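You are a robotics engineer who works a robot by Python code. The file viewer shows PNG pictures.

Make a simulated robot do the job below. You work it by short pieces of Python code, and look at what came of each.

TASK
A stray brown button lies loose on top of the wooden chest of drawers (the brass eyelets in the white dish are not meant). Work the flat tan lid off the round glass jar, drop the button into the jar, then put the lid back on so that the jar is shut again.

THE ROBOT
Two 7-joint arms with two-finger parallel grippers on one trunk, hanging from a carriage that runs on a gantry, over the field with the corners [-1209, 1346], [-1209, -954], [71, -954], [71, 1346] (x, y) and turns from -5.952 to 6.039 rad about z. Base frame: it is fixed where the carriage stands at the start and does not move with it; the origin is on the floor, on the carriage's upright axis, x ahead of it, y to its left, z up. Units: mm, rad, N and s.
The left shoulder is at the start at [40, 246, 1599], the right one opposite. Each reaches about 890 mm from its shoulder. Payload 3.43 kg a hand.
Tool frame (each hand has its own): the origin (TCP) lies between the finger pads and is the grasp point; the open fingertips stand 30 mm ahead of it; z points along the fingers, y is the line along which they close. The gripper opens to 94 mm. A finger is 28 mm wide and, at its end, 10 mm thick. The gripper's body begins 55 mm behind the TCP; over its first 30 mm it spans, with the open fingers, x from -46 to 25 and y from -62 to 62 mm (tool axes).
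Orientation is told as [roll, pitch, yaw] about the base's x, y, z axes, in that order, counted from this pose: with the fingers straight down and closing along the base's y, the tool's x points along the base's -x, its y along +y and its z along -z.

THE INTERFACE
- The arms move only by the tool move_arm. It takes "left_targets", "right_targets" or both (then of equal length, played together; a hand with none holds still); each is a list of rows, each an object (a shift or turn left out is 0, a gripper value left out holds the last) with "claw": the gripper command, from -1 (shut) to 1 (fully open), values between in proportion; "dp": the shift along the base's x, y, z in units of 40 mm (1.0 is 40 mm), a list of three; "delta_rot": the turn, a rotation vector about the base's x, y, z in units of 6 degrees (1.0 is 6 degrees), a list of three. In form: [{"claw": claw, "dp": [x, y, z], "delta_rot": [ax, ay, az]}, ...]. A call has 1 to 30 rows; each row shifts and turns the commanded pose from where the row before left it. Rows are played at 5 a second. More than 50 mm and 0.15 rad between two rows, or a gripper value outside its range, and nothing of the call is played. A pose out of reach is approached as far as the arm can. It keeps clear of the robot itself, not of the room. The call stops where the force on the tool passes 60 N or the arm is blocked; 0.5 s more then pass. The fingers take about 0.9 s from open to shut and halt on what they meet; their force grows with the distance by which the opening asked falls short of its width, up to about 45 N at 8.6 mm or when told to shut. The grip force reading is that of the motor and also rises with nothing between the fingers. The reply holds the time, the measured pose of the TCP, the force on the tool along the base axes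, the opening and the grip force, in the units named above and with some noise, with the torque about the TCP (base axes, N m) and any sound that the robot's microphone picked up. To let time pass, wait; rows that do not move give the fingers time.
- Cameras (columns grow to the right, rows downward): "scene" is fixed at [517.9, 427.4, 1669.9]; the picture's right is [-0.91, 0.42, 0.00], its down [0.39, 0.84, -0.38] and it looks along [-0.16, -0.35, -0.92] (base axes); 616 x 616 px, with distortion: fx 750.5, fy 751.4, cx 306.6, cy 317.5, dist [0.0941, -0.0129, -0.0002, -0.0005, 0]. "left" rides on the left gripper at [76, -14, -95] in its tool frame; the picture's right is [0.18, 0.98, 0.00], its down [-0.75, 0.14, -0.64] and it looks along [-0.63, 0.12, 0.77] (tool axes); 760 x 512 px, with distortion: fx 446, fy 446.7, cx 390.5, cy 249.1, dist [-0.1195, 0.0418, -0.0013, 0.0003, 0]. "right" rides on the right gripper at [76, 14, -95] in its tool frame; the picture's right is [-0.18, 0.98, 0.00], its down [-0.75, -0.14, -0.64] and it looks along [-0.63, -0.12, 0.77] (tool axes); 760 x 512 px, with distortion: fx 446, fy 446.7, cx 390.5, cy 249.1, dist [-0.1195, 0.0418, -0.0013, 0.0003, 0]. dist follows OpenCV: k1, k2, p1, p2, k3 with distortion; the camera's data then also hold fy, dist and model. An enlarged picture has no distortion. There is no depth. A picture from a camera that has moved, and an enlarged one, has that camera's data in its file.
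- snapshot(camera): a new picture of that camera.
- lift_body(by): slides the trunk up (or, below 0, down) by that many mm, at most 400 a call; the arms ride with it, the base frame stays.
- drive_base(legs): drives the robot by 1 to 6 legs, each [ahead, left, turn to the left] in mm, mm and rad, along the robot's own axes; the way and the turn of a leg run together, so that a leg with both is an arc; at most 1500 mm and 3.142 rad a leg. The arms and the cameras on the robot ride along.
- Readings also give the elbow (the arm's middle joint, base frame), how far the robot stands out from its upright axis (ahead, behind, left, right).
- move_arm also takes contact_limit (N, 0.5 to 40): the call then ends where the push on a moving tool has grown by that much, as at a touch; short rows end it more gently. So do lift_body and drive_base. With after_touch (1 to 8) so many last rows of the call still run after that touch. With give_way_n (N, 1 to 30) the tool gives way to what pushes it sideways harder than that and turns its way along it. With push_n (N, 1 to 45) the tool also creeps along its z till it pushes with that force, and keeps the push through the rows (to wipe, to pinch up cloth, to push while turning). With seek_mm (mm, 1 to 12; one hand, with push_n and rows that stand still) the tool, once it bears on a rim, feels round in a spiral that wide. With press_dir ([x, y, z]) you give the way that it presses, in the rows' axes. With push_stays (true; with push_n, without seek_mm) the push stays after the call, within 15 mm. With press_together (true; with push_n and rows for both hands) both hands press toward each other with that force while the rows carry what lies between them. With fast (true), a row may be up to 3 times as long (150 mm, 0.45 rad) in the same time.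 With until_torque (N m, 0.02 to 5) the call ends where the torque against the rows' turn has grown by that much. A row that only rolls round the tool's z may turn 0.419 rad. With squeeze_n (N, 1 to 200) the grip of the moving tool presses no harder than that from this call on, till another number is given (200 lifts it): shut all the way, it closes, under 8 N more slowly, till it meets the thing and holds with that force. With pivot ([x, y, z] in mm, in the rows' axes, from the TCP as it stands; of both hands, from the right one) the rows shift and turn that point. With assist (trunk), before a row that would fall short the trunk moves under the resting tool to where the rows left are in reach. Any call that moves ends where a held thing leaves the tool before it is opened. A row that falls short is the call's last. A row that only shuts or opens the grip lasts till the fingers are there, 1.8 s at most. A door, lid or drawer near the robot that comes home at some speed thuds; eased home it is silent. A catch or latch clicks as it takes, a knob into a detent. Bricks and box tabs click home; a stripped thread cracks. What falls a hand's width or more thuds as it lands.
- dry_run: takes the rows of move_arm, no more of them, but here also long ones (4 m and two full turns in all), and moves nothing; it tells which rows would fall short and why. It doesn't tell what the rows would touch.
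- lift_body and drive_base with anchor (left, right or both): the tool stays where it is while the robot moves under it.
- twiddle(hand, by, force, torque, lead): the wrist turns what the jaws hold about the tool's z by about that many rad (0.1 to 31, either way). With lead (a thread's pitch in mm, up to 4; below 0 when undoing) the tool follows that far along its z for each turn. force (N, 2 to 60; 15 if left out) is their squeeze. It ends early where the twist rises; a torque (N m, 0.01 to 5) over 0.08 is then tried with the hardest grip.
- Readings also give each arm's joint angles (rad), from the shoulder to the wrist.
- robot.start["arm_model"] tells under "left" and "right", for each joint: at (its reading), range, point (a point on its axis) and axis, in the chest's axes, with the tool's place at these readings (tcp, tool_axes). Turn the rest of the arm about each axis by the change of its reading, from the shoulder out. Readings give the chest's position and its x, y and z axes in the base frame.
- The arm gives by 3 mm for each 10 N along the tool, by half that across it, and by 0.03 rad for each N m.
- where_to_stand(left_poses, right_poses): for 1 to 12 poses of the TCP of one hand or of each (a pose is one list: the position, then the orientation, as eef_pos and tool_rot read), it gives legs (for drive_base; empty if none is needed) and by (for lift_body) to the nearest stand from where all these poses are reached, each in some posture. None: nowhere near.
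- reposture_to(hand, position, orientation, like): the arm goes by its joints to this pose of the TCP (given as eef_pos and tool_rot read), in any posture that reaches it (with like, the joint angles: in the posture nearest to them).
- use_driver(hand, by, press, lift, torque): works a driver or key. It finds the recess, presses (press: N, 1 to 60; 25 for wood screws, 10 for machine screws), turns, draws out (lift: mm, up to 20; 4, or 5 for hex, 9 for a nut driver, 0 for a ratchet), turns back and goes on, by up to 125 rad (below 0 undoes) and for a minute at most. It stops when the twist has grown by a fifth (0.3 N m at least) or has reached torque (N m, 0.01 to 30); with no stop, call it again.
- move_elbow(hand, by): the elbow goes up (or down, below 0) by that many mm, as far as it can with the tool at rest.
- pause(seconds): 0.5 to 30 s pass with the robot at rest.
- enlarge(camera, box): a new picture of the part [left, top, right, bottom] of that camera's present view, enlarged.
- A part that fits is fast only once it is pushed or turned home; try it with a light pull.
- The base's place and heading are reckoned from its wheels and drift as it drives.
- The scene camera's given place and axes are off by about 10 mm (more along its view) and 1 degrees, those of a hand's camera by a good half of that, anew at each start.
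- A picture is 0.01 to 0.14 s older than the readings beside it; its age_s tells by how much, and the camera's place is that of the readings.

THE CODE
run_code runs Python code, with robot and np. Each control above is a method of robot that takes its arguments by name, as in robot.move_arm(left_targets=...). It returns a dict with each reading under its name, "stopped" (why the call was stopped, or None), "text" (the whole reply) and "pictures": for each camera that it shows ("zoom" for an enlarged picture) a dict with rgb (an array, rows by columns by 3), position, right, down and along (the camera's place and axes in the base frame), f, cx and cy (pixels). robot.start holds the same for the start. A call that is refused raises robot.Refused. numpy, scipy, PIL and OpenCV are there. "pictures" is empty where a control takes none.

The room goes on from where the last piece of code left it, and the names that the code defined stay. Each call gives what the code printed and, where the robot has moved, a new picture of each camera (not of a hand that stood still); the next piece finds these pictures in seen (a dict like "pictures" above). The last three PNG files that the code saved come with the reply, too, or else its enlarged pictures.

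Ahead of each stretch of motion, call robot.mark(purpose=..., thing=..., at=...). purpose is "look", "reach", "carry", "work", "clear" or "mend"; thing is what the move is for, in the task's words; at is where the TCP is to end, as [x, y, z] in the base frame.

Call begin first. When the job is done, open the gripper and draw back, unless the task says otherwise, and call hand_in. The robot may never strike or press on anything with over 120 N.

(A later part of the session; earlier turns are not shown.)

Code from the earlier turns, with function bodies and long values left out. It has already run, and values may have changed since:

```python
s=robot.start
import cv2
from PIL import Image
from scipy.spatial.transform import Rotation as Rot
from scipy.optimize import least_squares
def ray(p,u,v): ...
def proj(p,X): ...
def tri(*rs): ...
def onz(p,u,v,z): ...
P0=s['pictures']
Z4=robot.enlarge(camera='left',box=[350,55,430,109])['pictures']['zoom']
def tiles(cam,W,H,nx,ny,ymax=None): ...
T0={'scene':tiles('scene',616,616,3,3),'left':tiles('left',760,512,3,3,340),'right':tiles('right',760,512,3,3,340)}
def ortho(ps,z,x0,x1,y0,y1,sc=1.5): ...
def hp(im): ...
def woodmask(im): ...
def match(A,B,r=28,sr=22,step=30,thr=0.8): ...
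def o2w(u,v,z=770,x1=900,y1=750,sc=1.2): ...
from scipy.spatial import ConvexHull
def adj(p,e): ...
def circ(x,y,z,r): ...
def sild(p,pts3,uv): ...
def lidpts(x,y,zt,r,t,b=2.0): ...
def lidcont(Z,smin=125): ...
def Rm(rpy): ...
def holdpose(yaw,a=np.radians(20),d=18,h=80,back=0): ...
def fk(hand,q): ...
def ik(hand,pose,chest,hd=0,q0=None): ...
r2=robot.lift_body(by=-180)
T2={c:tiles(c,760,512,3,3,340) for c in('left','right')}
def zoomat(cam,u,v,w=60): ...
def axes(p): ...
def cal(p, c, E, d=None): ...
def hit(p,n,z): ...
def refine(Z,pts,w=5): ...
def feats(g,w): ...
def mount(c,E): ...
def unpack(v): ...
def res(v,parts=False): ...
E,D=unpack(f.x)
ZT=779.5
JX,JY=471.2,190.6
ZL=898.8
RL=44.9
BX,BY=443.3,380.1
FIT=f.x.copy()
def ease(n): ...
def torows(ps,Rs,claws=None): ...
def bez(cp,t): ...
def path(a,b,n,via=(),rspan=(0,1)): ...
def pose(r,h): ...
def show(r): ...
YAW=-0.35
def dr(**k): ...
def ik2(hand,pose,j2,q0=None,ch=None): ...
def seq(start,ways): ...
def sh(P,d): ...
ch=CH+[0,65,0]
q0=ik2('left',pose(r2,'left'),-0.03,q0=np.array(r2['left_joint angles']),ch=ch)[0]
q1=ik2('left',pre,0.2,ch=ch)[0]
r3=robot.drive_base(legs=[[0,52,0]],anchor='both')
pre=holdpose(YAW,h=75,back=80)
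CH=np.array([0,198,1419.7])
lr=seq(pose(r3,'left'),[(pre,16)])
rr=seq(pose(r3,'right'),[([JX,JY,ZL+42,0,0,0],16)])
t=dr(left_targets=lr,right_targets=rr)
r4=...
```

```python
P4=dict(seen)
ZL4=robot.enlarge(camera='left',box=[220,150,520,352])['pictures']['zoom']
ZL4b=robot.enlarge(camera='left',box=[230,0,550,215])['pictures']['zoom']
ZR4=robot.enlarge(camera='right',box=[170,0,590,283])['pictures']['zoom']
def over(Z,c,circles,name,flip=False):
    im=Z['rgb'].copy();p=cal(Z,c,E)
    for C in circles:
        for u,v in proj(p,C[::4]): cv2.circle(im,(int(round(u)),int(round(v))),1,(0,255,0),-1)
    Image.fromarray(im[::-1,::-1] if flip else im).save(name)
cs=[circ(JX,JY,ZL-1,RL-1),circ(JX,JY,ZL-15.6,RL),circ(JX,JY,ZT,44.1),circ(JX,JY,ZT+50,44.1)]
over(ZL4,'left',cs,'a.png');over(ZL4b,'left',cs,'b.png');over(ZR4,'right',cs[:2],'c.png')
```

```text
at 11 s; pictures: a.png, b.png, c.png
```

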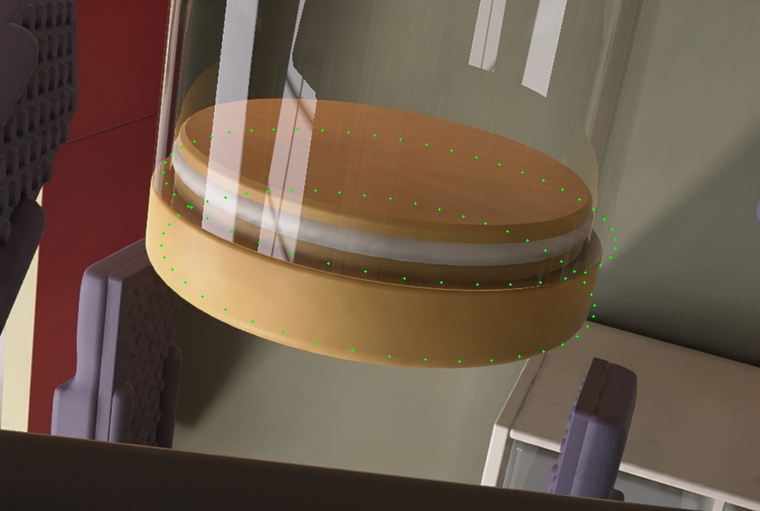

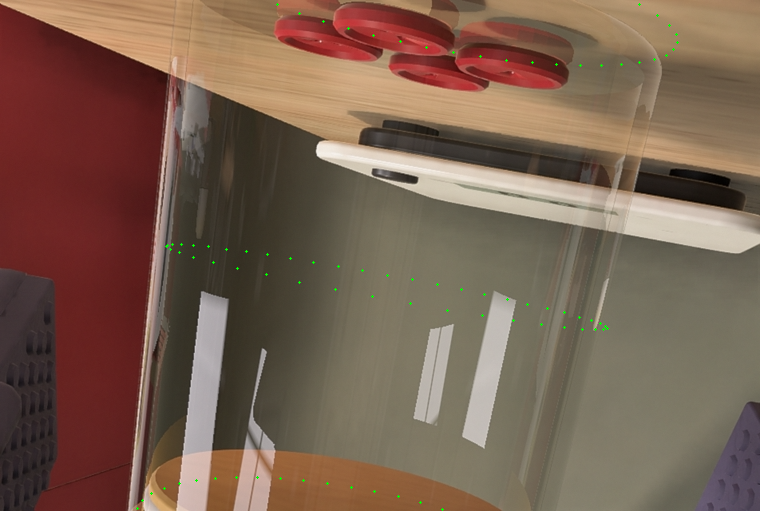

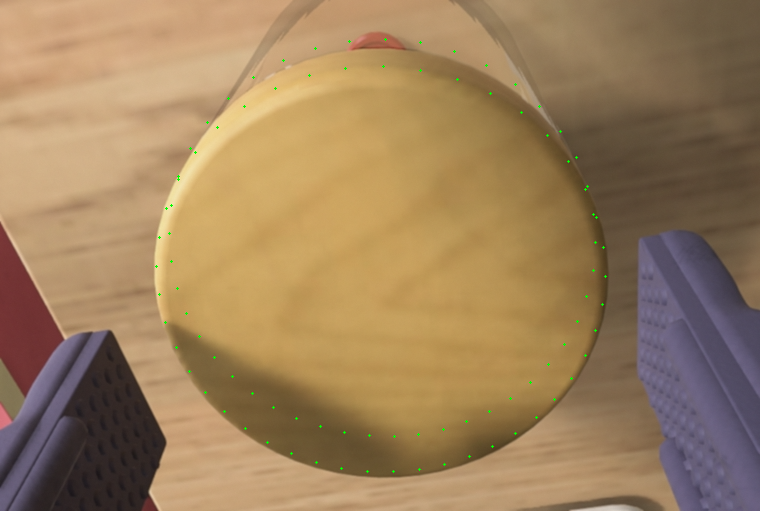

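```python
def hcam(Z,c,P):
    t,R=mount(c,E);Rt=Rm(P[3:]);q=dict(Z);q['position']=np.array(P[:3])+Rt@t;q['right'],q['down'],q['along']=(Rt@R).T;return q
for c,Z in(('left',ZL4),('right',ZR4)):
    a=hcam(Z,c,pose(r4,c));b=cal(Z,c,E);print(c,a['position']-b['position'],Rot.from_matrix(axes(a)@axes(b).T).as_rotvec()*1000)
LR4=refine(ZR4,[(154,265),(608,270),(385,477),(378,48),(170,188),(205,133),(255,86),(315,57),(440,55),(500,81),(555,130),(592,195),(594,345),(548,409),(475,459),(290,459),(220,413),(172,345)],4)
LL4=[(146,238),(149,205),(156,272),(180,296),(230,325),(300,349),(370,363),(440,368),(510,363),(560,346),(586,318),(597,280),(603,255)]
LL4b=[(170,208),(230,243),(300,268),(380,285),(450,291),(520,289),(570,278)]  # near lower edge of the flange
def cdist(p,C,uv):
    q=proj(p,C);q2=np.roll(q,-1,0);out=[]
    for x in np.array(uv,float):
        d=q2-q;t=np.clip(((x-q)*d).sum(1)/(d*d).sum(1),0,1);e=x-(q+t[:,None]*d);n=np.linalg.norm(e,axis=1);i=n.argmin()
        out.append(n[i]*np.sign(d[i,0]*e[i,1]-d[i,1]*e[i,0]))
    return np.array(out)
cl=hcam(ZL4,'left',pose(r4,'left'));cr=hcam(ZR4,'right',pose(r4,'right'))
for R_ in(44.6,44.9,45.2):
    fl=least_squares(lambda v:np.r_[sild(cl,lidpts(v[0],v[1],v[2],R_,v[3],2.5),LL4),cdist(cl,circ(v[0],v[1],v[2]-v[3],R_),LL4b)],[JX,JY,ZL,15])
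    fr=least_squares(lambda v:sild(cr,lidpts(v[0],v[1],v[2],R_,v[3],2.5),LR4),[JX,JY,ZL,15])
    print(R_,'left',fl.x,fl.fun.std().round(2),'right',fr.x,fr.fun.std().round(2))
    print('   in left tool',Rm(r4['left_tool_rot']).T@(np.r_[fl.x[:2],ZT+69]-r4['left_eef_pos']))
im=ZL4['rgb'].copy()
F=feats(FIT[25:32],94)[:4]@Rm(r4['right_tool_rot']).T+r4['right_eef_pos']
for u,v in proj(cl,F): cv2.circle(im,(int(u),int(v)),2,(0,255,0),-1)
for u,v in LL4+LL4b: cv2.circle(im,(int(u),int(v)),1,(255,0,0),-1)
Image.fromarray(cv2.resize(im,None,fx=1.5,fy=1.5)).save('a.png')
```

```text
left [ 2.046  1.319 -0.413] [-1.361  1.666 -0.428]
right [-2.309  0.325 -1.49 ] [-1.12  -0.759 -0.605]
44.6 left [471.686 190.288 899.181  15.281] 0.66 right [469.634 190.719 898.583  14.347] 0.45
   in left tool [-26.631  -0.712  92.252]
44.9 left [473.05  189.909 899.716  15.376] 0.67 right [470.132 190.598 897.675  14.436] 0.45
   in left tool [-27.113  -0.603  93.578]
45.2 left [474.413 189.529 900.251  15.47 ] 0.67 right [470.63  190.477 896.766  14.524] 0.45
   in left tool [-27.596  -0.494  94.904]
at 11 s; pictures: a.png
```

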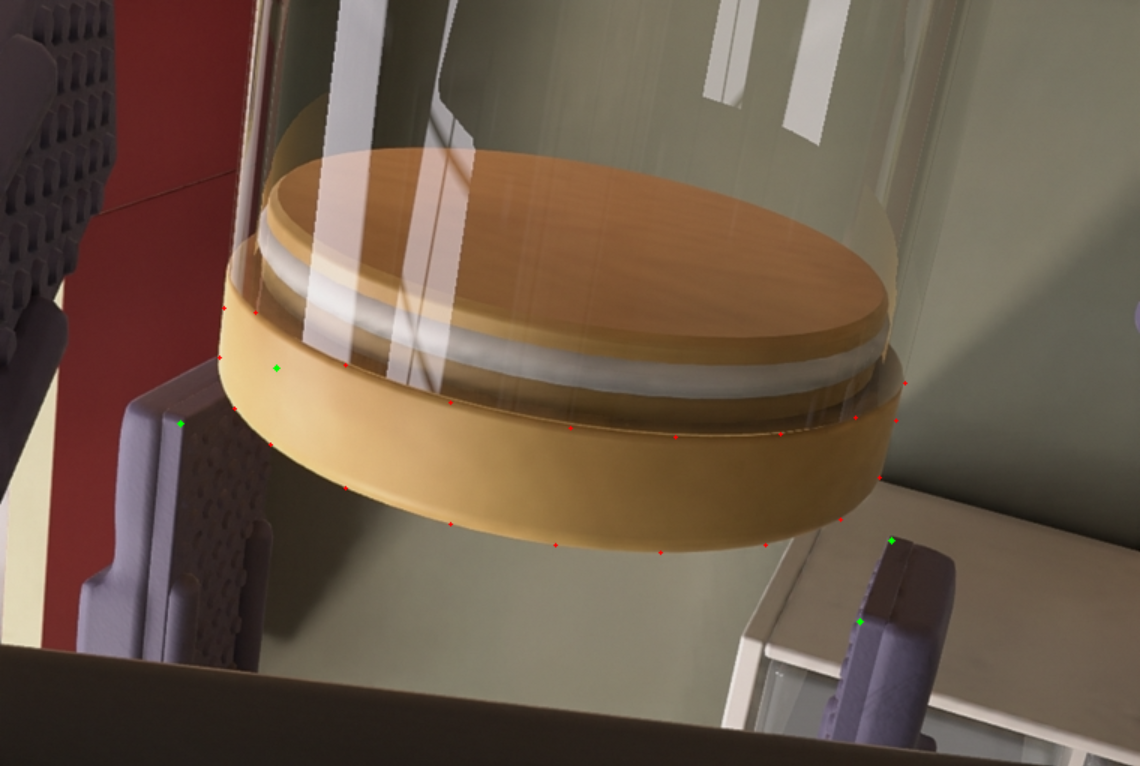

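```python
RL=44.6;JX,JY=470.6,190.5
u=np.array([np.cos(YAW),np.sin(YAW),0]);vlat=np.array([-np.sin(YAW),np.cos(YAW),0])
def lin(d,n,claw=None):
    e=np.diff(ease(n));return [dict({'dp':[float(x) for x in np.array(d)*k/40]},**({} if claw is None else {'claw':claw})) for k in e]
dl=78*u-0.6*vlat
lr=lin(dl,10);rr=lin([-0.7,0.3,-24.5],10)
t=dr(left_targets=lr,right_targets=rr);print(t)
if t.startswith('every'):
    robot.mark(purpose='reach',thing='glass jar and its tan lid',at=[float(x) for x in r4['left_eef_pos']+dl])
    r5=robot.move_arm(left_targets=lr,right_targets=rr);show(r5)
```

```text
every row is in reach
t 12.9 stopped None
  left [454.0, 197.3, 855.3] [-0.006, -1.221, -0.341] F [0.6, -0.5, -0.3] T [-0.03, -0.03, 0.03] w 93.8 0.1
  right [470.7, 190.0, 916.2] [0.001, 0.0, 0.001] F [0.1, 0.4, -0.2] T [0.02, 0.01, 0.0] w 94.0 0.0
   left joints allow a turn about the tool's z of [4.363, -0.175]
   right joints allow a turn about the tool's z of [0.698, -4.712]
at 13 s; pictures: scene, right, left
```

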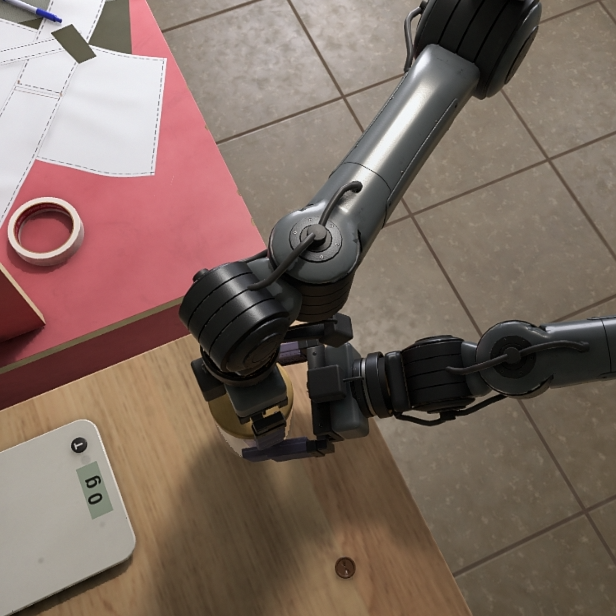

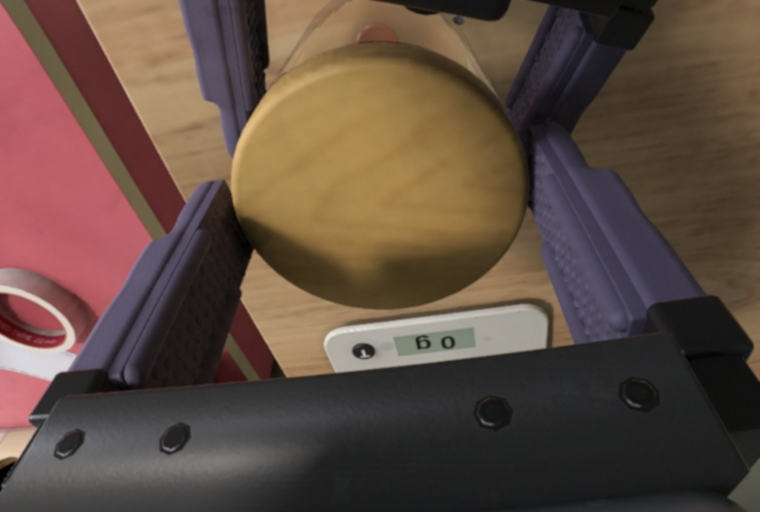

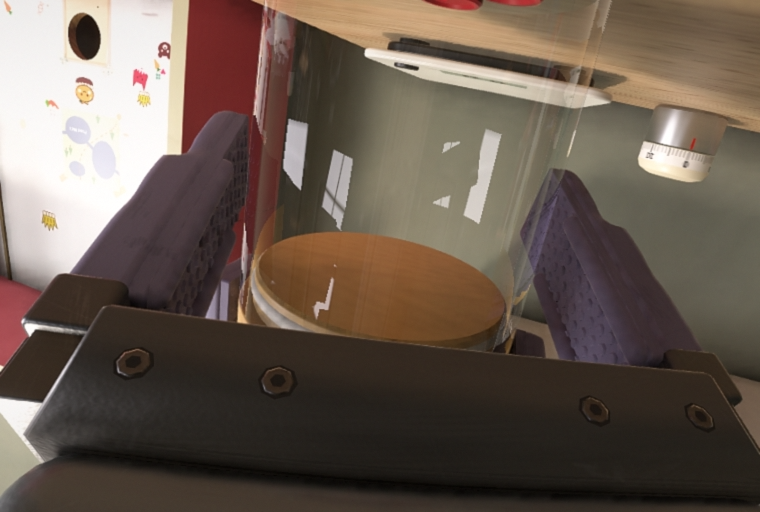

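```python
P5=dict(seen)
ZR5=robot.enlarge(camera='right',box=[150,20,610,330])['pictures']['zoom']
ZL5=robot.enlarge(camera='left',box=[190,160,570,416])['pictures']['zoom']
cr=hcam(ZR5,'right',pose(r5,'right'));cl=hcam(ZL5,'left',pose(r5,'left'))
def hullpts(p,X,n=24):
    q=proj(p,X);h=q[ConvexHull(q).vertices];return h[np.linspace(0,len(h),n,endpoint=False).astype(int)]
L=refine(ZR5,hullpts(cr,lidpts(JX,JY,ZL,RL,15,2.5)),8)
fr=least_squares(lambda v:sild(cr,lidpts(v[0],v[1],v[2],RL,14.4,2.5),L),[JX,JY,ZL],loss='soft_l1')
print(fr.x,fr.x-r5['right_eef_pos'],fr.fun.round(1))
c4=hcam(ZL4,'left',pose(r4,'left'))
PB=np.array([(279,203),(300,172),(420,148),(560,158),(700,190),(820,235),(882,290),(840,325),(720,338),(580,324),(450,294),(340,252)])/1.5
fp=least_squares(lambda v:cdist(c4,circ(471.69,190.29,v[0],v[1]),PB),[870,39]);print('plug bottom',899.18-fp.x[0],fp.x,fp.fun.round(1))
im=ZL5['rgb'].copy()
for C in(circ(471.69,190.29,*fp.x),circ(471.69,190.29,884,RL),circ(471.69,190.29,849,44.1)):
    for uu,vv in proj(cl,C[::4]): cv2.circle(im,(int(round(uu)),int(round(vv))),1,(0,255,0),-1)
Image.fromarray(im).save('a.png');Image.fromarray(ZR5['rgb']).save('b.png')
```

```text
[469.939 190.89  898.675] [ -0.761   0.89  -17.525] [ 0.2 -0.1  0.2 -0.2 -1.1  1.6 -0.2 -0.7 -0.3 -0.2  1.   0.8  0.1 -0.1
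 -0.2 -0.2 -0.2  0.  -0.3 -0.2 -0.2 -0.6  0.2  1.5]
plug bottom 25.01976535864401 [874.16   39.215] [-1.3  2.2 -0.7 -1.2  0.5  0.6 -0.8  0.9 -0.3 -0.1  0.5  0.4]
at 13 s; pictures: a.png, b.png
```

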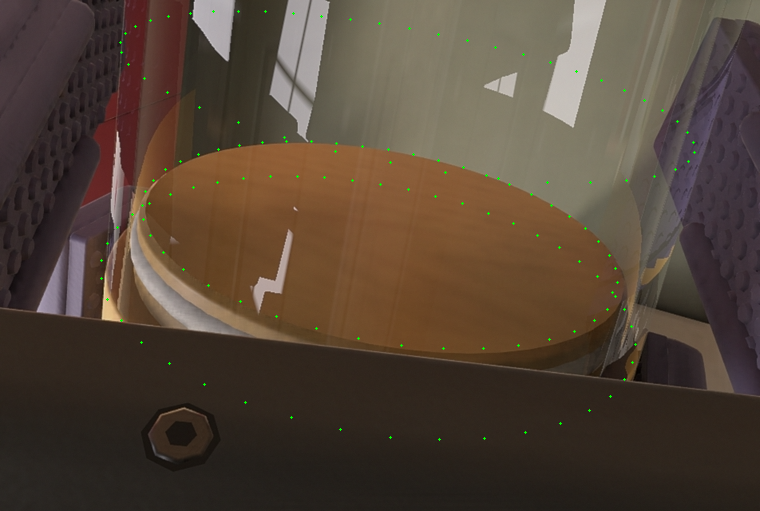

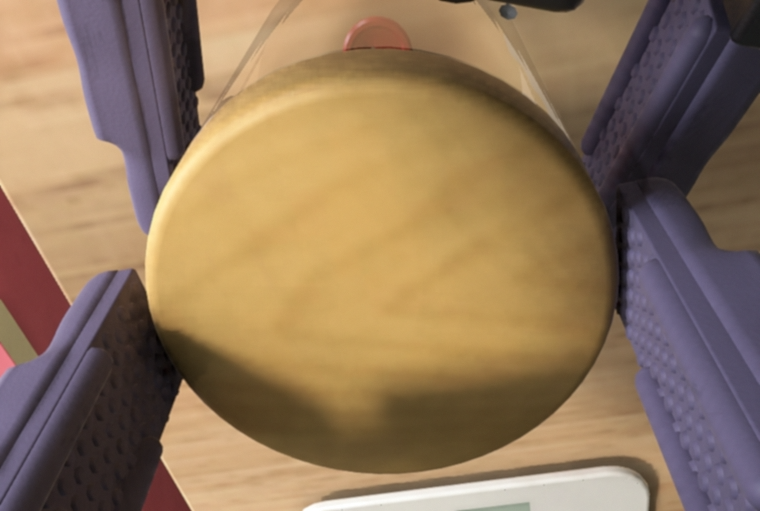

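```python
robot.mark(purpose='reach',thing='glass jar and its tan lid',at=[470.3,190.7,915.8])
lr=[{'claw':-1},{},{},{},{},{}]
rr=[{'dp':[-0.3/40,0.7/40,-0.4/40]},{},{'claw':-1},{},{},{}]
r6=robot.move_arm(left_targets=lr,right_targets=rr);show(r6)
```

```text
t 14.8 stopped None
  left [453.4, 197.4, 855.3] [-0.01, -1.221, -0.339] F [-0.3, 0.9, -0.4] T [-0.02, 0.0, -0.03] w 89.0 44.9
  right [470.2, 190.8, 916.8] [0.001, 0.0, 0.001] F [-0.5, 0.0, -0.2] T [-0.03, 0.02, 0.0] w 88.3 45.6
   left_mean force [0.12, 0.45, 0.03]
   right_mean force [-0.05, -0.56, 0.13]
   left joints allow a turn about the tool's z of [4.363, -0.175]
   right joints allow a turn about the tool's z of [0.698, -4.712]
at 15 s; pictures: scene, right, left
```

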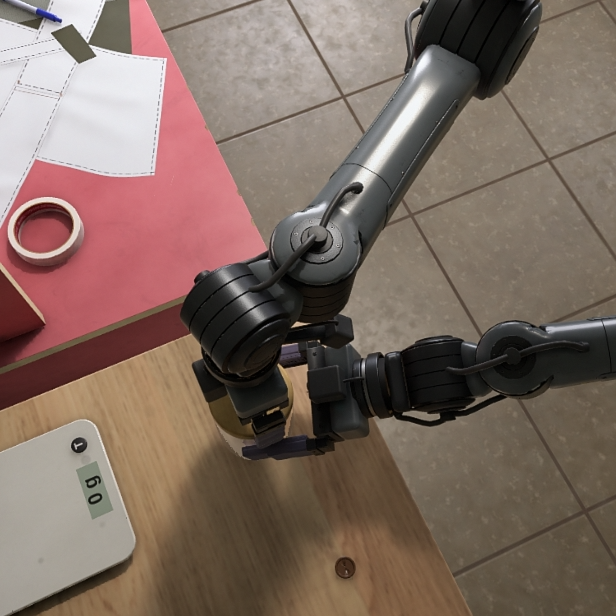

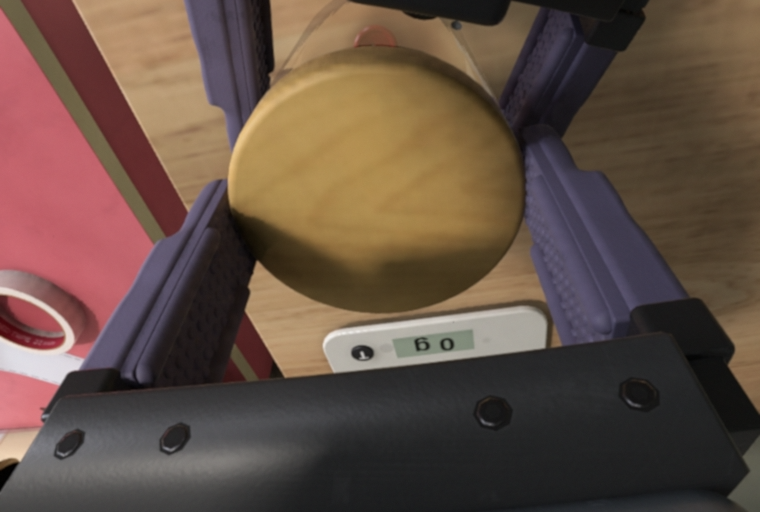

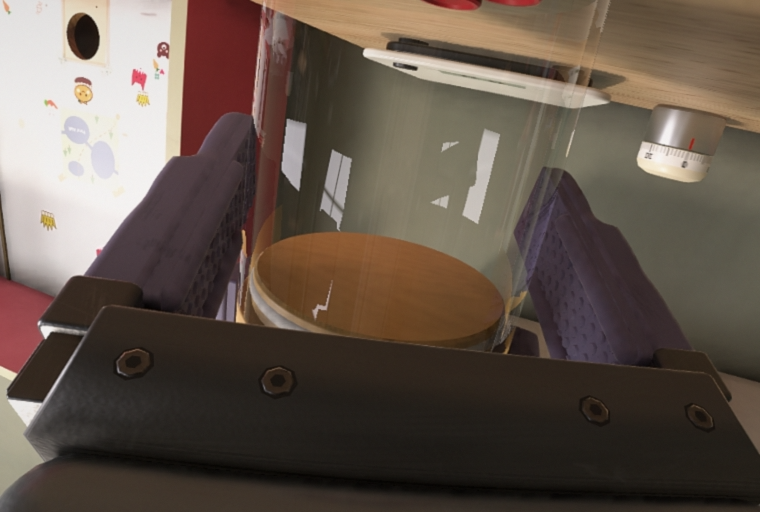

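```python
P6=dict(seen)
ZR6=robot.enlarge(camera='right',box=[150,20,610,330])['pictures']['zoom']
ZL6=robot.enlarge(camera='left',box=[190,160,570,416])['pictures']['zoom']
robot.mark(purpose='work',thing='tan lid',at=[470.3,190.7,930])
n=10
rr=[{'dp':[0,0,1.4/40],'delta_rot':[0,0,0.8/6]} for i in range(n)]
lr=[{'dp':[0,0,-0.15/40]} for i in range(n)]
r7=robot.move_arm(left_targets=lr,right_targets=rr);show(r7)
```

```text
t 17.3 stopped None
  left [453.2, 197.3, 855.3] [-0.01, -1.221, -0.339] F [-1.0, 0.0, 3.5] T [-0.06, -0.02, -0.02] w 89.0 44.9
  right [471.4, 191.1, 930.0] [0.0, -0.001, 0.14] F [0.1, -0.3, 0.0] T [-0.02, 0.0, 0.04] w 88.3 45.0
   left joints allow a turn about the tool's z of [4.363, -0.175]
   right joints allow a turn about the tool's z of [1.745, -1.396]
   heard pop
at 17 s; pictures: scene, right, 150_zoom.png, 151_zoom.png
```

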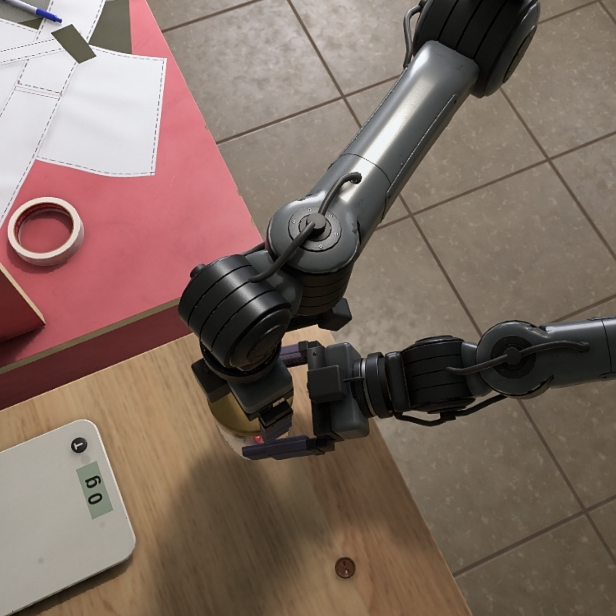

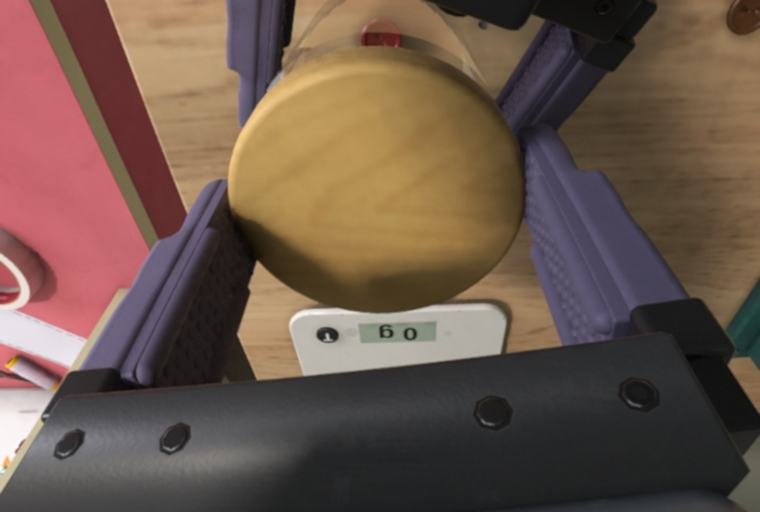

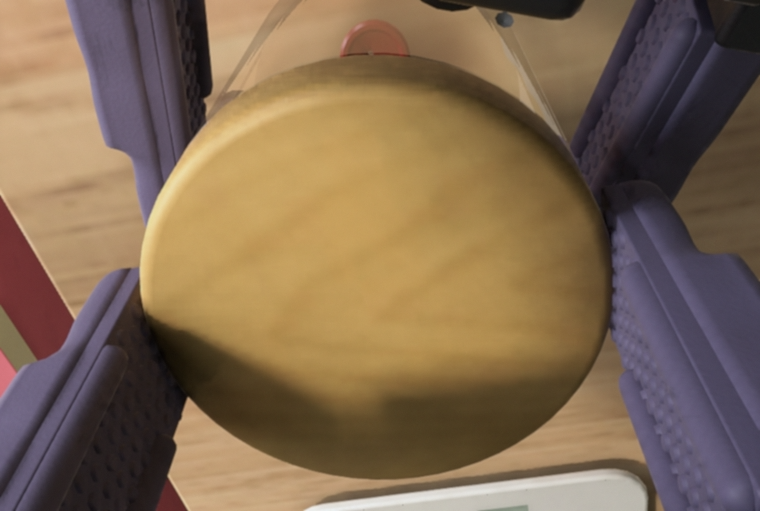

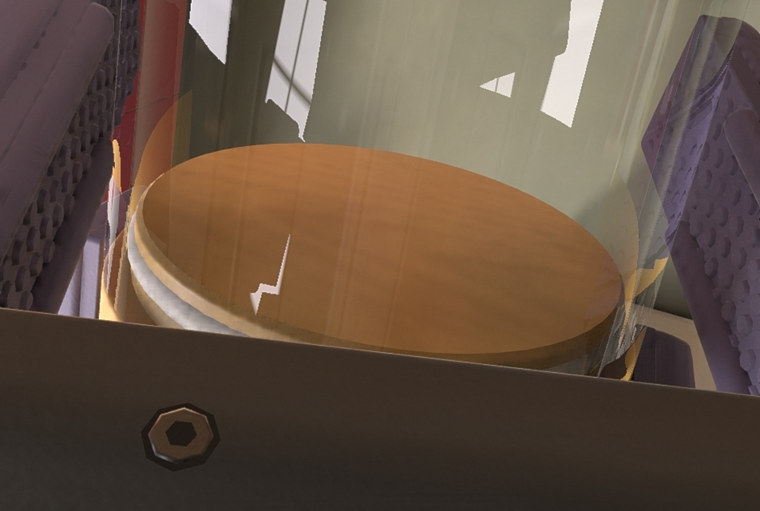

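```python
def claw(w): return 2*w/94-1
def fpts(w):
    P=[[x,sg*(w/2+y),z] for sg in(-1,1) for x in np.linspace(-15,15,5) for z in np.linspace(-55,30,18) for y in((0,10) if z>10 else (0,16))]
    P+=[[x,y,z] for x in(-25,0,25) for y in np.linspace(-62,62,9) for z in(-55,-85)]+[[-46,y,-60] for y in(-20,0,20)]+[[x,y,z] for x in(62,110) for y in(-35,5) for z in(-83,-130)]
    return np.array(P,float)
def clear(ps,Rs,ws):
    out=[]
    for p,R,w in zip(ps,Rs,ws):
        X=fpts(w)@R.T+p;rho=np.hypot(X[:,0]-JX,X[:,1]-JY)
        dr_=np.maximum(np.maximum(rho-44.6,41-rho),0);dz=np.maximum(X[:,2]-884,0)
        out.append((round(float(np.hypot(dr_,dz).min()),1),round(float(X[:,2].min()-ZT))))
    return out
ASIDE=[470.6,JY-170,956,0,0,0]
pr=pose(r7,'right')
psr,Rsr=path(pr,ASIDE,10,via=[np.array(pr[:3])+[0,0,35],np.array(pr[:3])+[0,-20,26]])
print(psr.round())
pl=pose(r7,'left');p0=np.array(pl[:3])
HOV=[BX,BY,ZT+75,0,0,YAW]
ps,Rs=path(pl,HOV,20,via=[p0-u*85+[0,0,20],p0-u*135+[0,0,45],[400,360,900]],rspan=(0.15,1))
ws=[94]*13+list(np.linspace(88,46,8))
print(ps.round());print(clear(ps,Rs,ws))
lr=[{'dp':[0,0,1.2/40],'claw':1},{},{},{},{}]+torows(ps,Rs,[claw(w) for w in ws[1:]])
rr=torows(psr,Rsr);rr+=[{}]*(len(lr)-len(rr))
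print(dr(left_targets=lr,right_targets=rr))
```

```text
[[471. 191. 930.]
 [471. 190. 939.]
 [471. 182. 951.]
 [471. 163. 956.]
 [471. 139. 957.]
 [471. 114. 957.]
 [471.  89. 957.]
 [471.  65. 956.]
 [471.  45. 956.]
 [471.  30. 956.]
 [471.  20. 956.]]
[[453. 197. 855.]
 [448. 199. 857.]
 [441. 202. 859.]
 [432. 205. 861.]
 [421. 210. 864.]
 [410. 215. 868.]
 [397. 222. 872.]
 [386. 232. 877.]
 [376. 246. 883.]
 [372. 262. 887.]
 [373. 280. 889.]
 [377. 298. 889.]
 [385. 314. 888.]
 [393. 329. 886.]
 [402. 342. 882.]
 [411. 353. 878.]
 [420. 362. 873.]
 [428. 370. 868.]
 [434. 375. 863.]
 [439. 378. 858.]
 [443. 380. 854.]]
[(1.9, 1), (1.9, 2), (1.9, 4), (2.4, 7), (5.2, 10), (10.5, 19), (17.9, 33), (26.6, 49), (35.0, 67), (41.8, 76), (47.2, 77), (50.7, 77), (55.0, 75), (61.6, 73), (69.6, 69), (78.2, 66), (84.8, 61), (89.8, 57), (87.7, 52), (86.0, 48), (84.7, 45)]
every row is in reach
at 17 s; pictures: scene
```

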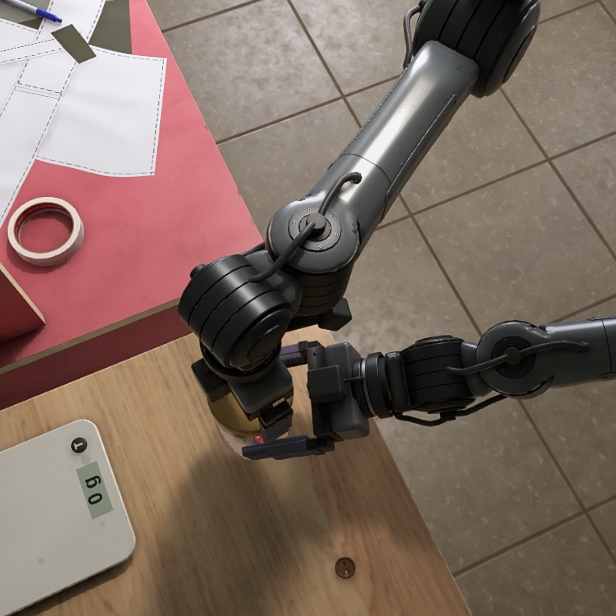

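```python
robot.mark(purpose='carry',thing='tan lid',at=ASIDE[:3])
r8=robot.move_arm(right_targets=torows(psr,Rsr),left_targets=[{},{},{},{'dp':[0,0,1.2/40]},{},{'claw':1},{},{},{},{}]);show(r8)
if r8['stopped'] is None and r8['left_grip_width']>93:
    P8=r8['pictures']
    robot.mark(purpose='reach',thing='brown button',at=HOV[:3])
    r9=robot.move_arm(left_targets=torows(ps,Rs,[claw(w) for w in ws[1:]]));show(r9);print(r9['left_joint angles'])
```

```text
t 19.6 stopped None
  left [453.2, 197.5, 855.2] [-0.012, -1.221, -0.339] F [-0.3, -0.2, 0.1] T [0.0, -0.01, -0.01] w 94.1 0.1
  right [470.0, 20.6, 955.1] [0.0, 0.001, 0.0] F [0.5, 0.5, -0.1] T [0.02, -0.03, -0.03] w 88.3 44.7
   left joints allow a turn about the tool's z of [4.363, -0.175]
   right joints allow a turn about the tool's z of [3.665, 0.0]
t 24.0 stopped None
  left [445.1, 380.7, 853.9] [-0.004, -0.003, -0.353] F [-0.1, 0.7, 0.7] T [0.02, 0.01, 0.0] w 45.4 0.0
  right [469.9, 21.1, 954.9] [0.0, 0.001, 0.0] F [-0.3, 0.9, -0.6] T [0.01, 0.0, 0.03] w 88.3 45.2
   left joints allow a turn about the tool's z of [4.712, -2.443]
[0.049, -0.014, -0.162, 1.501, 0.066, -1.55, -0.258]
at 24 s; pictures: scene, right, left
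```

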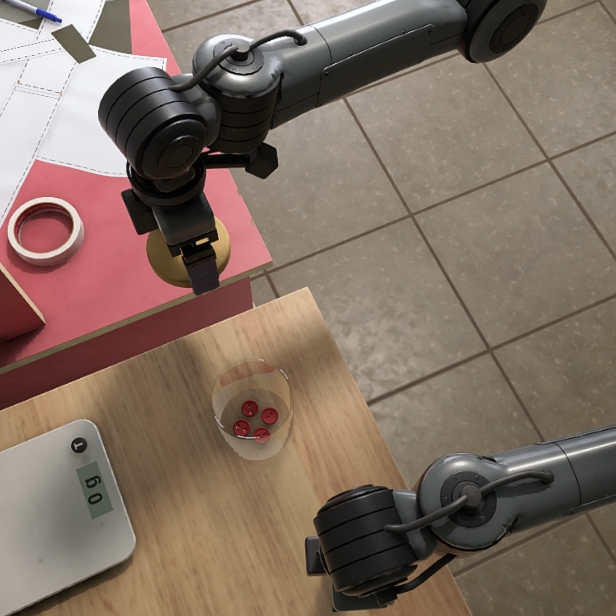

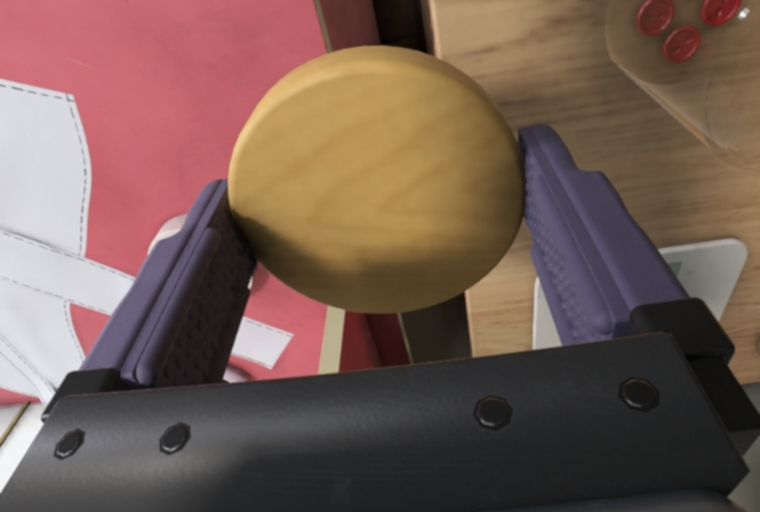

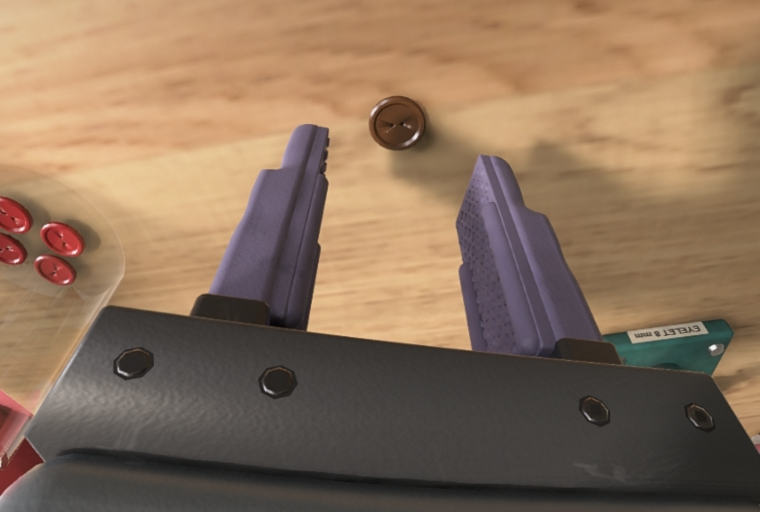

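```python
P9=dict(seen)
ZB=robot.enlarge(camera='left',box=[337,83,457,164])['pictures']['zoom']
ZS9=robot.enlarge(camera='scene',box=[180,335,320,475])['pictures']['zoom']
def bcont(Z,c0,r0):
    a=np.linspace(0,2*np.pi,24,endpoint=False)
    return refine(Z,np.c_[c0[0]+r0*np.cos(a),c0[1]+r0*np.sin(a)],12)
cb=hcam(ZB,'left',pose(r9,'left'));c0=hcam(Z4,'left',pose(s,'left'))
B9=bcont(ZB,(380,255),174);B0=bcont(Z4,(385,248),112)
def bp(x,y,z,r,t=3.5): return np.vstack([circ(x,y,z+t-1,r),circ(x,y,z+1,r),circ(x,y,z+t,r-1),circ(x,y,z,r-1)])
fb=least_squares(lambda v:np.r_[sild(cb,bp(*v[:4]),B9),sild(c0,bp(v[0]+v[4],v[1]+v[5],v[2],v[3]),B0),v[4:]/1.5],[BX,BY,ZT,11.4,0,0],loss='soft_l1')
print(fb.x,fb.fun.round(1))
Tl=tiles('left',760,512,3,3,340)
Oa=ortho([hcam(t,'left',pose(r9,'left')) for t in Tl],ZT,300,900,-50,750,1.2)
for nm,rr_,TT in(('0',s,T0),('2',r2,T2)):
    Ob=ortho([hcam(t,'left',pose(rr_,'left')) for t in TT['left']],ZT,300,900,-50,750,1.2)
    m=match(Oa,Ob,step=20);d=m[:,2:4]-m[:,:2]
    A=cv2.estimateAffinePartial2D(m[:,:2].astype(np.float32),m[:,2:4].astype(np.float32))[0]
    print(nm,len(m),np.median(d,0)/1.2,'scale',np.hypot(A[0,0],A[0,1]),'table z',cb['position'][2]-(cb['position'][2]-ZT)*np.hypot(A[0,0],A[0,1]))
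Image.fromarray(ZB['rgb']).save('a.png');Image.fromarray(ZS9['rgb']).save('b.png')
```

```text
[445.152 381.029 780.624  11.326  -1.423  -0.482] [-10.8  -9.6  -0.1   0.1   0.4   0.3   0.6   0.   -0.2   0.2   0.2   0.4
   0.5  -1.5  -3.8   0.1  -7.9   0.3  -0.2   3.5   6.3  10.3   0.4 -14.9
   0.6   0.1  -0.3  -0.4  -0.4  -0.2  -0.1  -0.2   0.3   0.4   0.3   0.8
   0.6   0.7 -10.5  -1.5  -2.3  -3.1   1.5   1.5   1.    0.9  -1.1  -0.2
  -0.9  -0.3]
0 8 [0.619 1.444] scale 0.9978774880711806 table z 779.8576656427729
2 6 [0.55  1.703] scale 1.0021837388719763 table z 779.1320169716417
at 24 s; pictures: a.png, b.png
```

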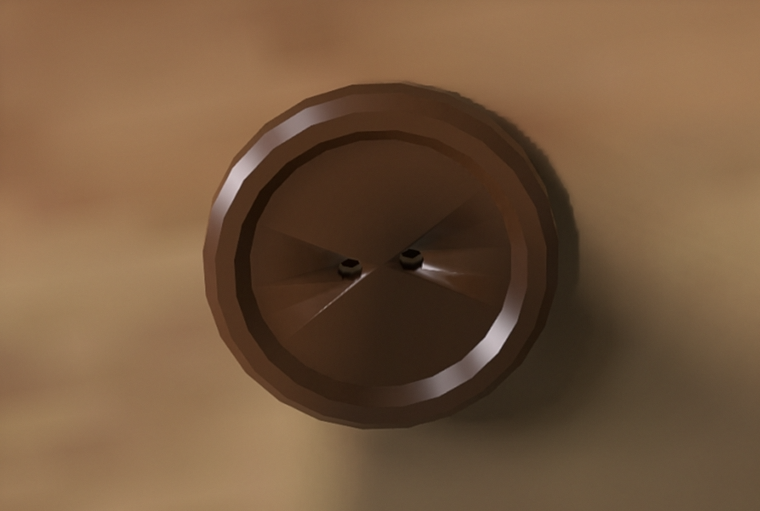

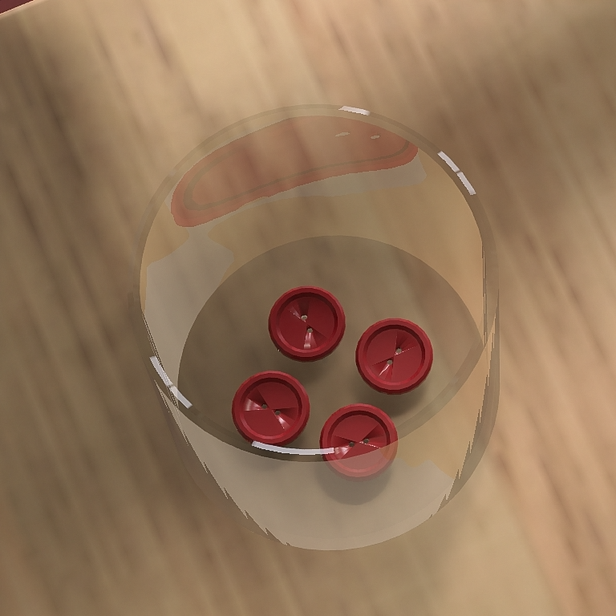

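```python
robot.mark(purpose='reach',thing='brown button',at=[445.3,381,810.3])
r10=robot.move_arm(left_targets=lin([0.2,0.2,-39],5,claw(38)));show(r10)
r11=robot.move_arm(left_targets=[{'dp':[0,0,-1.0/40]}]*10+[{'dp':[0,0,0.7/40]}],contact_limit=2,after_touch=1);print(r11['text'])
```

```text
t 25.4 stopped None
  left [444.0, 379.5, 814.6] [-0.004, -0.004, -0.353] F [0.5, 0.5, -0.6] T [0.03, 0.0, 0.04] w 37.6 0.1
  right [470.2, 21.0, 955.0] [0.0, 0.001, 0.0] F [0.4, 0.0, 0.2] T [-0.04, 0.0, 0.03] w 88.3 46.1
   left joints allow a turn about the tool's z of [5.411, -1.571]
time: 27.7
left_eef_pos: [444.2, 380.5, 811.5]
left_tool_rot: [-0.004, -0.004, -0.353]
left_contact_force: [0.6, 1.0, -0.2]
left_wrist_torque: [0.04, 0.03, 0.01]
left_grip_width: 37.6
left_finger_force: 0.0
left_joint angles: [0.07, -0.023, -0.152, 1.356, 0.058, -1.426, -0.26]
left_elbow: [94.6, 429.3, 1083.8]
right_eef_pos: [470.1, 21.1, 955.0]
right_tool_rot: [0.0, 0.001, 0.0]
right_contact_force: [-0.2, -0.6, -0.5]
right_wrist_torque: [0.02, 0.01, -0.02]
right_grip_width: 88.3
right_finger_force: 45.2
right_joint angles: [0.136, -0.037, -0.131, 1.676, -0.082, -1.817, 0.215]
right_elbow: [116.5, -32.4, 1088.7]
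left joints allow a turn about the tool's z of: [5.411, -1.571]
a touch in row 7; it went on from row 11
trunk travel left (down, up): [-572.0, 209.0]
robot x, y, heading: [1.2, 196.8, 0.003]
stands out: [516.0, 94.0, 305.0, 306.0]
chest position: [-0.0, 197.9, 1419.9]
chest axes: [[1.0, 0.0001, 0.0], [-0.0001, 1.0, 0.0], [0.0, 0.0, 1.0]]
at 28 s; pictures: scene, left
```

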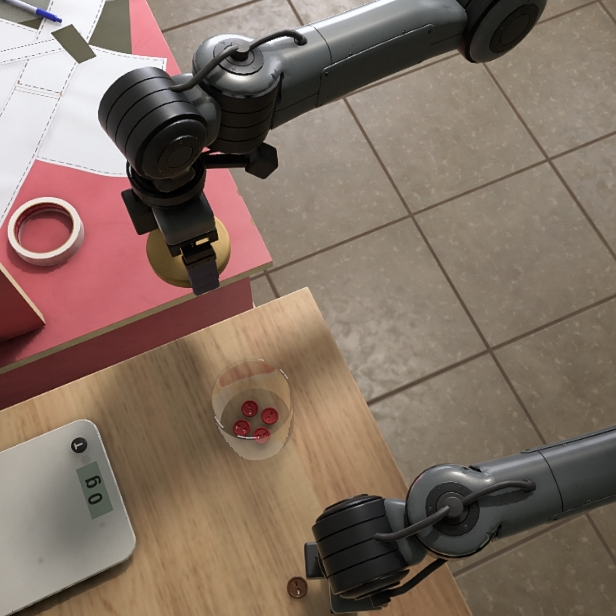

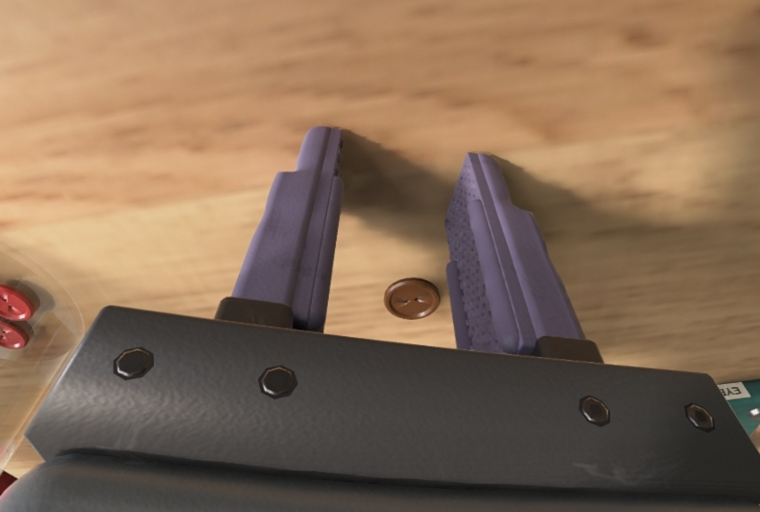

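```python
P11=dict(seen)
ZB2=robot.enlarge(camera='left',box=[352,258,472,339])['pictures']['zoom']
ZS11=robot.enlarge(camera='scene',box=[257,536,337,616])['pictures']['zoom']
cb=hcam(P11['left'],'left',pose(r11,'left'))
for z in(782,783,784): print(onz(cb,412,298,z),np.linalg.norm(onz(cb,384.5,298,z)-onz(cb,440.5,298,z)),onz(cal(P11['scene'],'scene',E),297,587,z),onz(cal(P0['scene'],'scene',E),345,567,z))
```

```text
[499.347 377.786 782.   ] 22.464063532171675 [500.216 376.516 782.   ] [443.912 379.686 782.   ]
[498.297 377.888 783.   ] 22.28222294532891 [500.244 376.568 783.   ] [444.004 379.735 783.   ]
[497.246 377.99  784.   ] 22.10038235848612 [500.272 376.62  784.   ] [444.096 379.783 784.   ]
at 28 s; pictures: 170_zoom.png, 171_zoom.png
```

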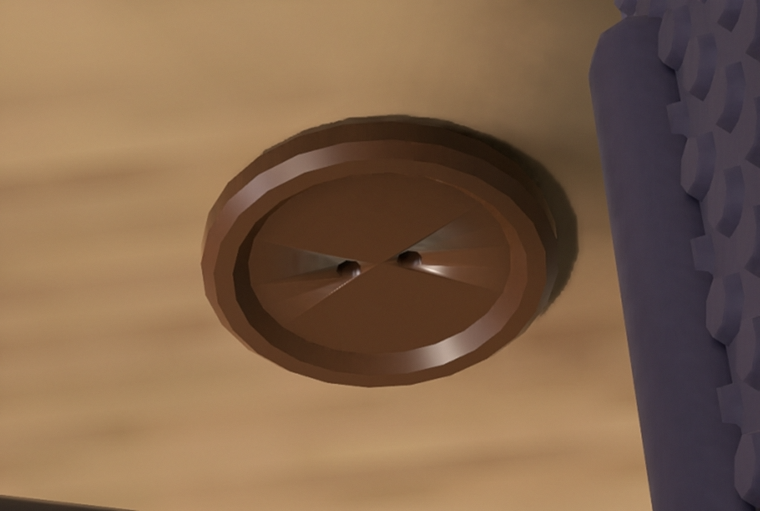

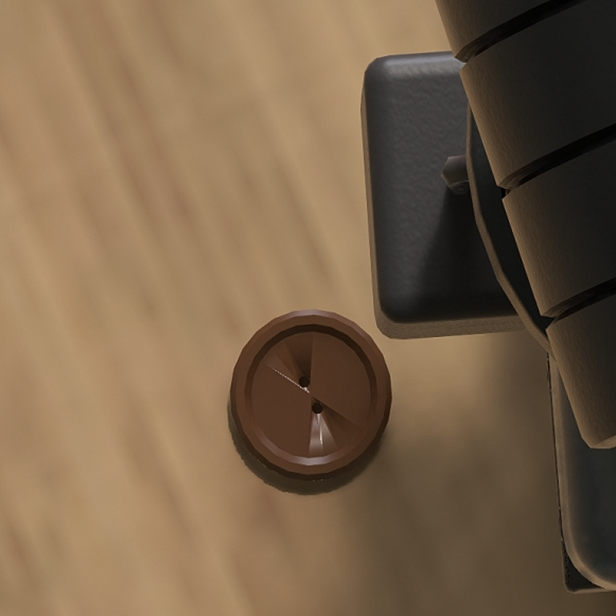

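```python
pl=pose(r11,'left');p0=np.array(pl[:3]);p1=p0+[55.8,-3.0,0]
ps,Rs=path(pl,list(p1)+pl[3:],10,via=[p0+[0,0,20],p1+[0,0,24],p1+[0,0,14]])
print(ps.round(1))
lr=torows(ps,Rs);t=dr(left_targets=lr);print(t)
if t.startswith('every'):
    robot.mark(purpose='mend',thing='brown button',at=[float(x) for x in p1])
    r12=robot.move_arm(left_targets=lr);show(r12)
```

```text
[[444.2 380.5 811.5]
 [445.  380.5 815.2]
 [448.5 380.3 820. ]
 [455.2 379.9 824.2]
 [464.1 379.4 827.2]
 [474.  378.9 828.9]
 [484.  378.4 828.9]
 [493.  377.9 826.5]
 [498.6 377.6 821.1]
 [499.9 377.5 815.3]
 [500.  377.5 811.5]]
every row is in reach
t 30.0 stopped None
  left [499.6, 378.6, 812.0] [-0.004, -0.003, -0.353] F [-0.2, 0.1, -0.3] T [-0.02, -0.04, -0.01] w 37.6 0.1
  right [470.1, 21.1, 955.0] [0.0, 0.001, 0.0] F [0.1, 0.0, -1.2] T [0.02, 0.02, 0.04] w 88.3 45.0
   left joints allow a turn about the tool's z of [5.236, -1.222]
at 30 s; pictures: scene, left
```

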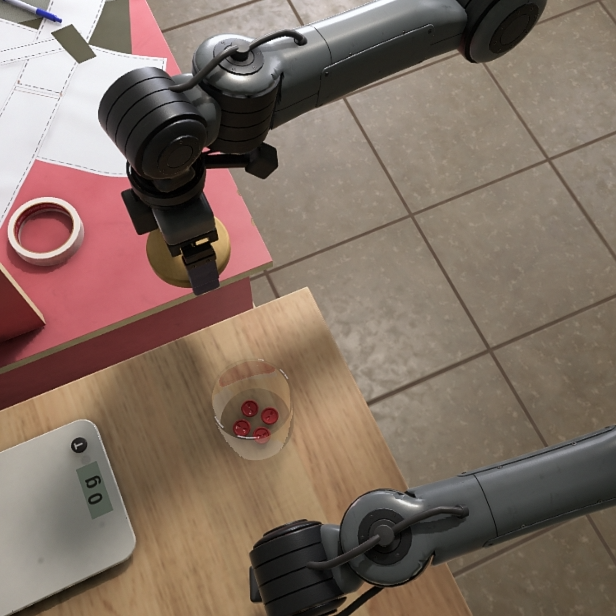

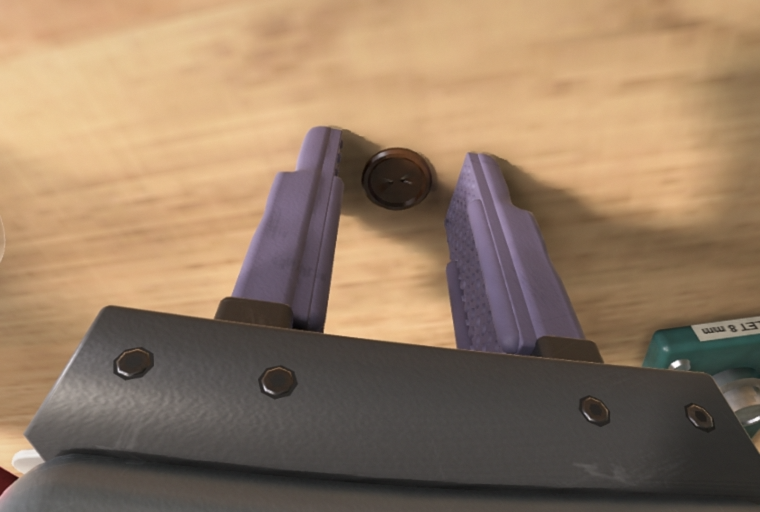

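```python
ZB3=robot.enlarge(camera='left',box=[300,105,520,253])['pictures']['zoom']
print(r10['pictures'].keys())
cb=hcam(ZB3,'left',pose(r12,'left'))
B12=bcont(ZB3,(335,262),116)
for R_ in (11.3,11.4):
    fb=least_squares(lambda v:sild(cb,bp(*v,R_),B12),[500,378,ZT],loss='cauchy');print(fb.x-r12['left_eef_pos'],fb.fun.round(0))
for r in(r10,r11,r12): print(fk('left',r['left_joint angles'])[0]+r['chest position'],r['left_eef_pos'])
```

```text
dict_keys([])
[  0.032  -0.203 -31.33 ] [-10.  -1.  -0.   0.  -1.   1.   2.   0.  -0.   3.  -2.  -3.   2.  -0.
  -3.  -6.  -7.   0.  -0.   2.   2.   5.   8.  -4.]
[  0.671  -0.287 -32.389] [-10.  -1.  -0.   0.  -1.   1.   2.   0.  -0.   3.  -2.  -3.   2.  -0.
  -3.  -6.  -7.   0.  -0.   2.   2.   5.   8.  -4.]
[443.977 380.281 814.544] [444.0, 379.5, 814.6]
[444.368 380.348 812.172] [444.2, 380.5, 811.5]
[500.003 377.784 812.375] [499.6, 378.6, 812.0]
at 30 s; pictures: 175_zoom.png
```

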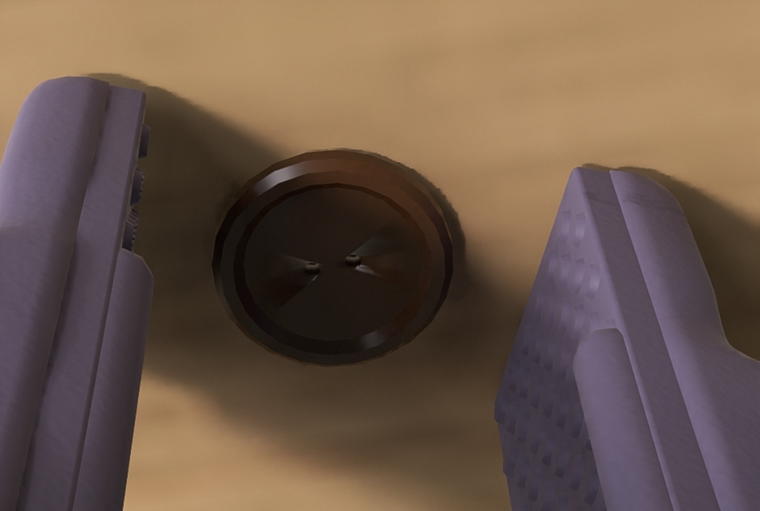

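```python
robot.mark(purpose='reach',thing='brown button',at=[500,378,811])
r13=robot.move_arm(left_targets=[{'dp':[0,0,-0.7/40]},{'claw':-1}],squeeze_n=15);show(r13)
```

```text
t 31.8 stopped None
  left [500.3, 377.9, 810.0] [-0.004, -0.003, -0.353] F [0.7, 0.0, 0.0] T [-0.01, -0.03, -0.04] w 21.3 12.5
  right [470.1, 21.1, 955.0] [0.0, 0.001, 0.0] F [-0.2, 0.0, -0.3] T [0.0, -0.03, 0.0] w 88.3 44.9
   left joints allow a turn about the tool's z of [5.236, -1.222]
at 32 s; pictures: scene, left
```

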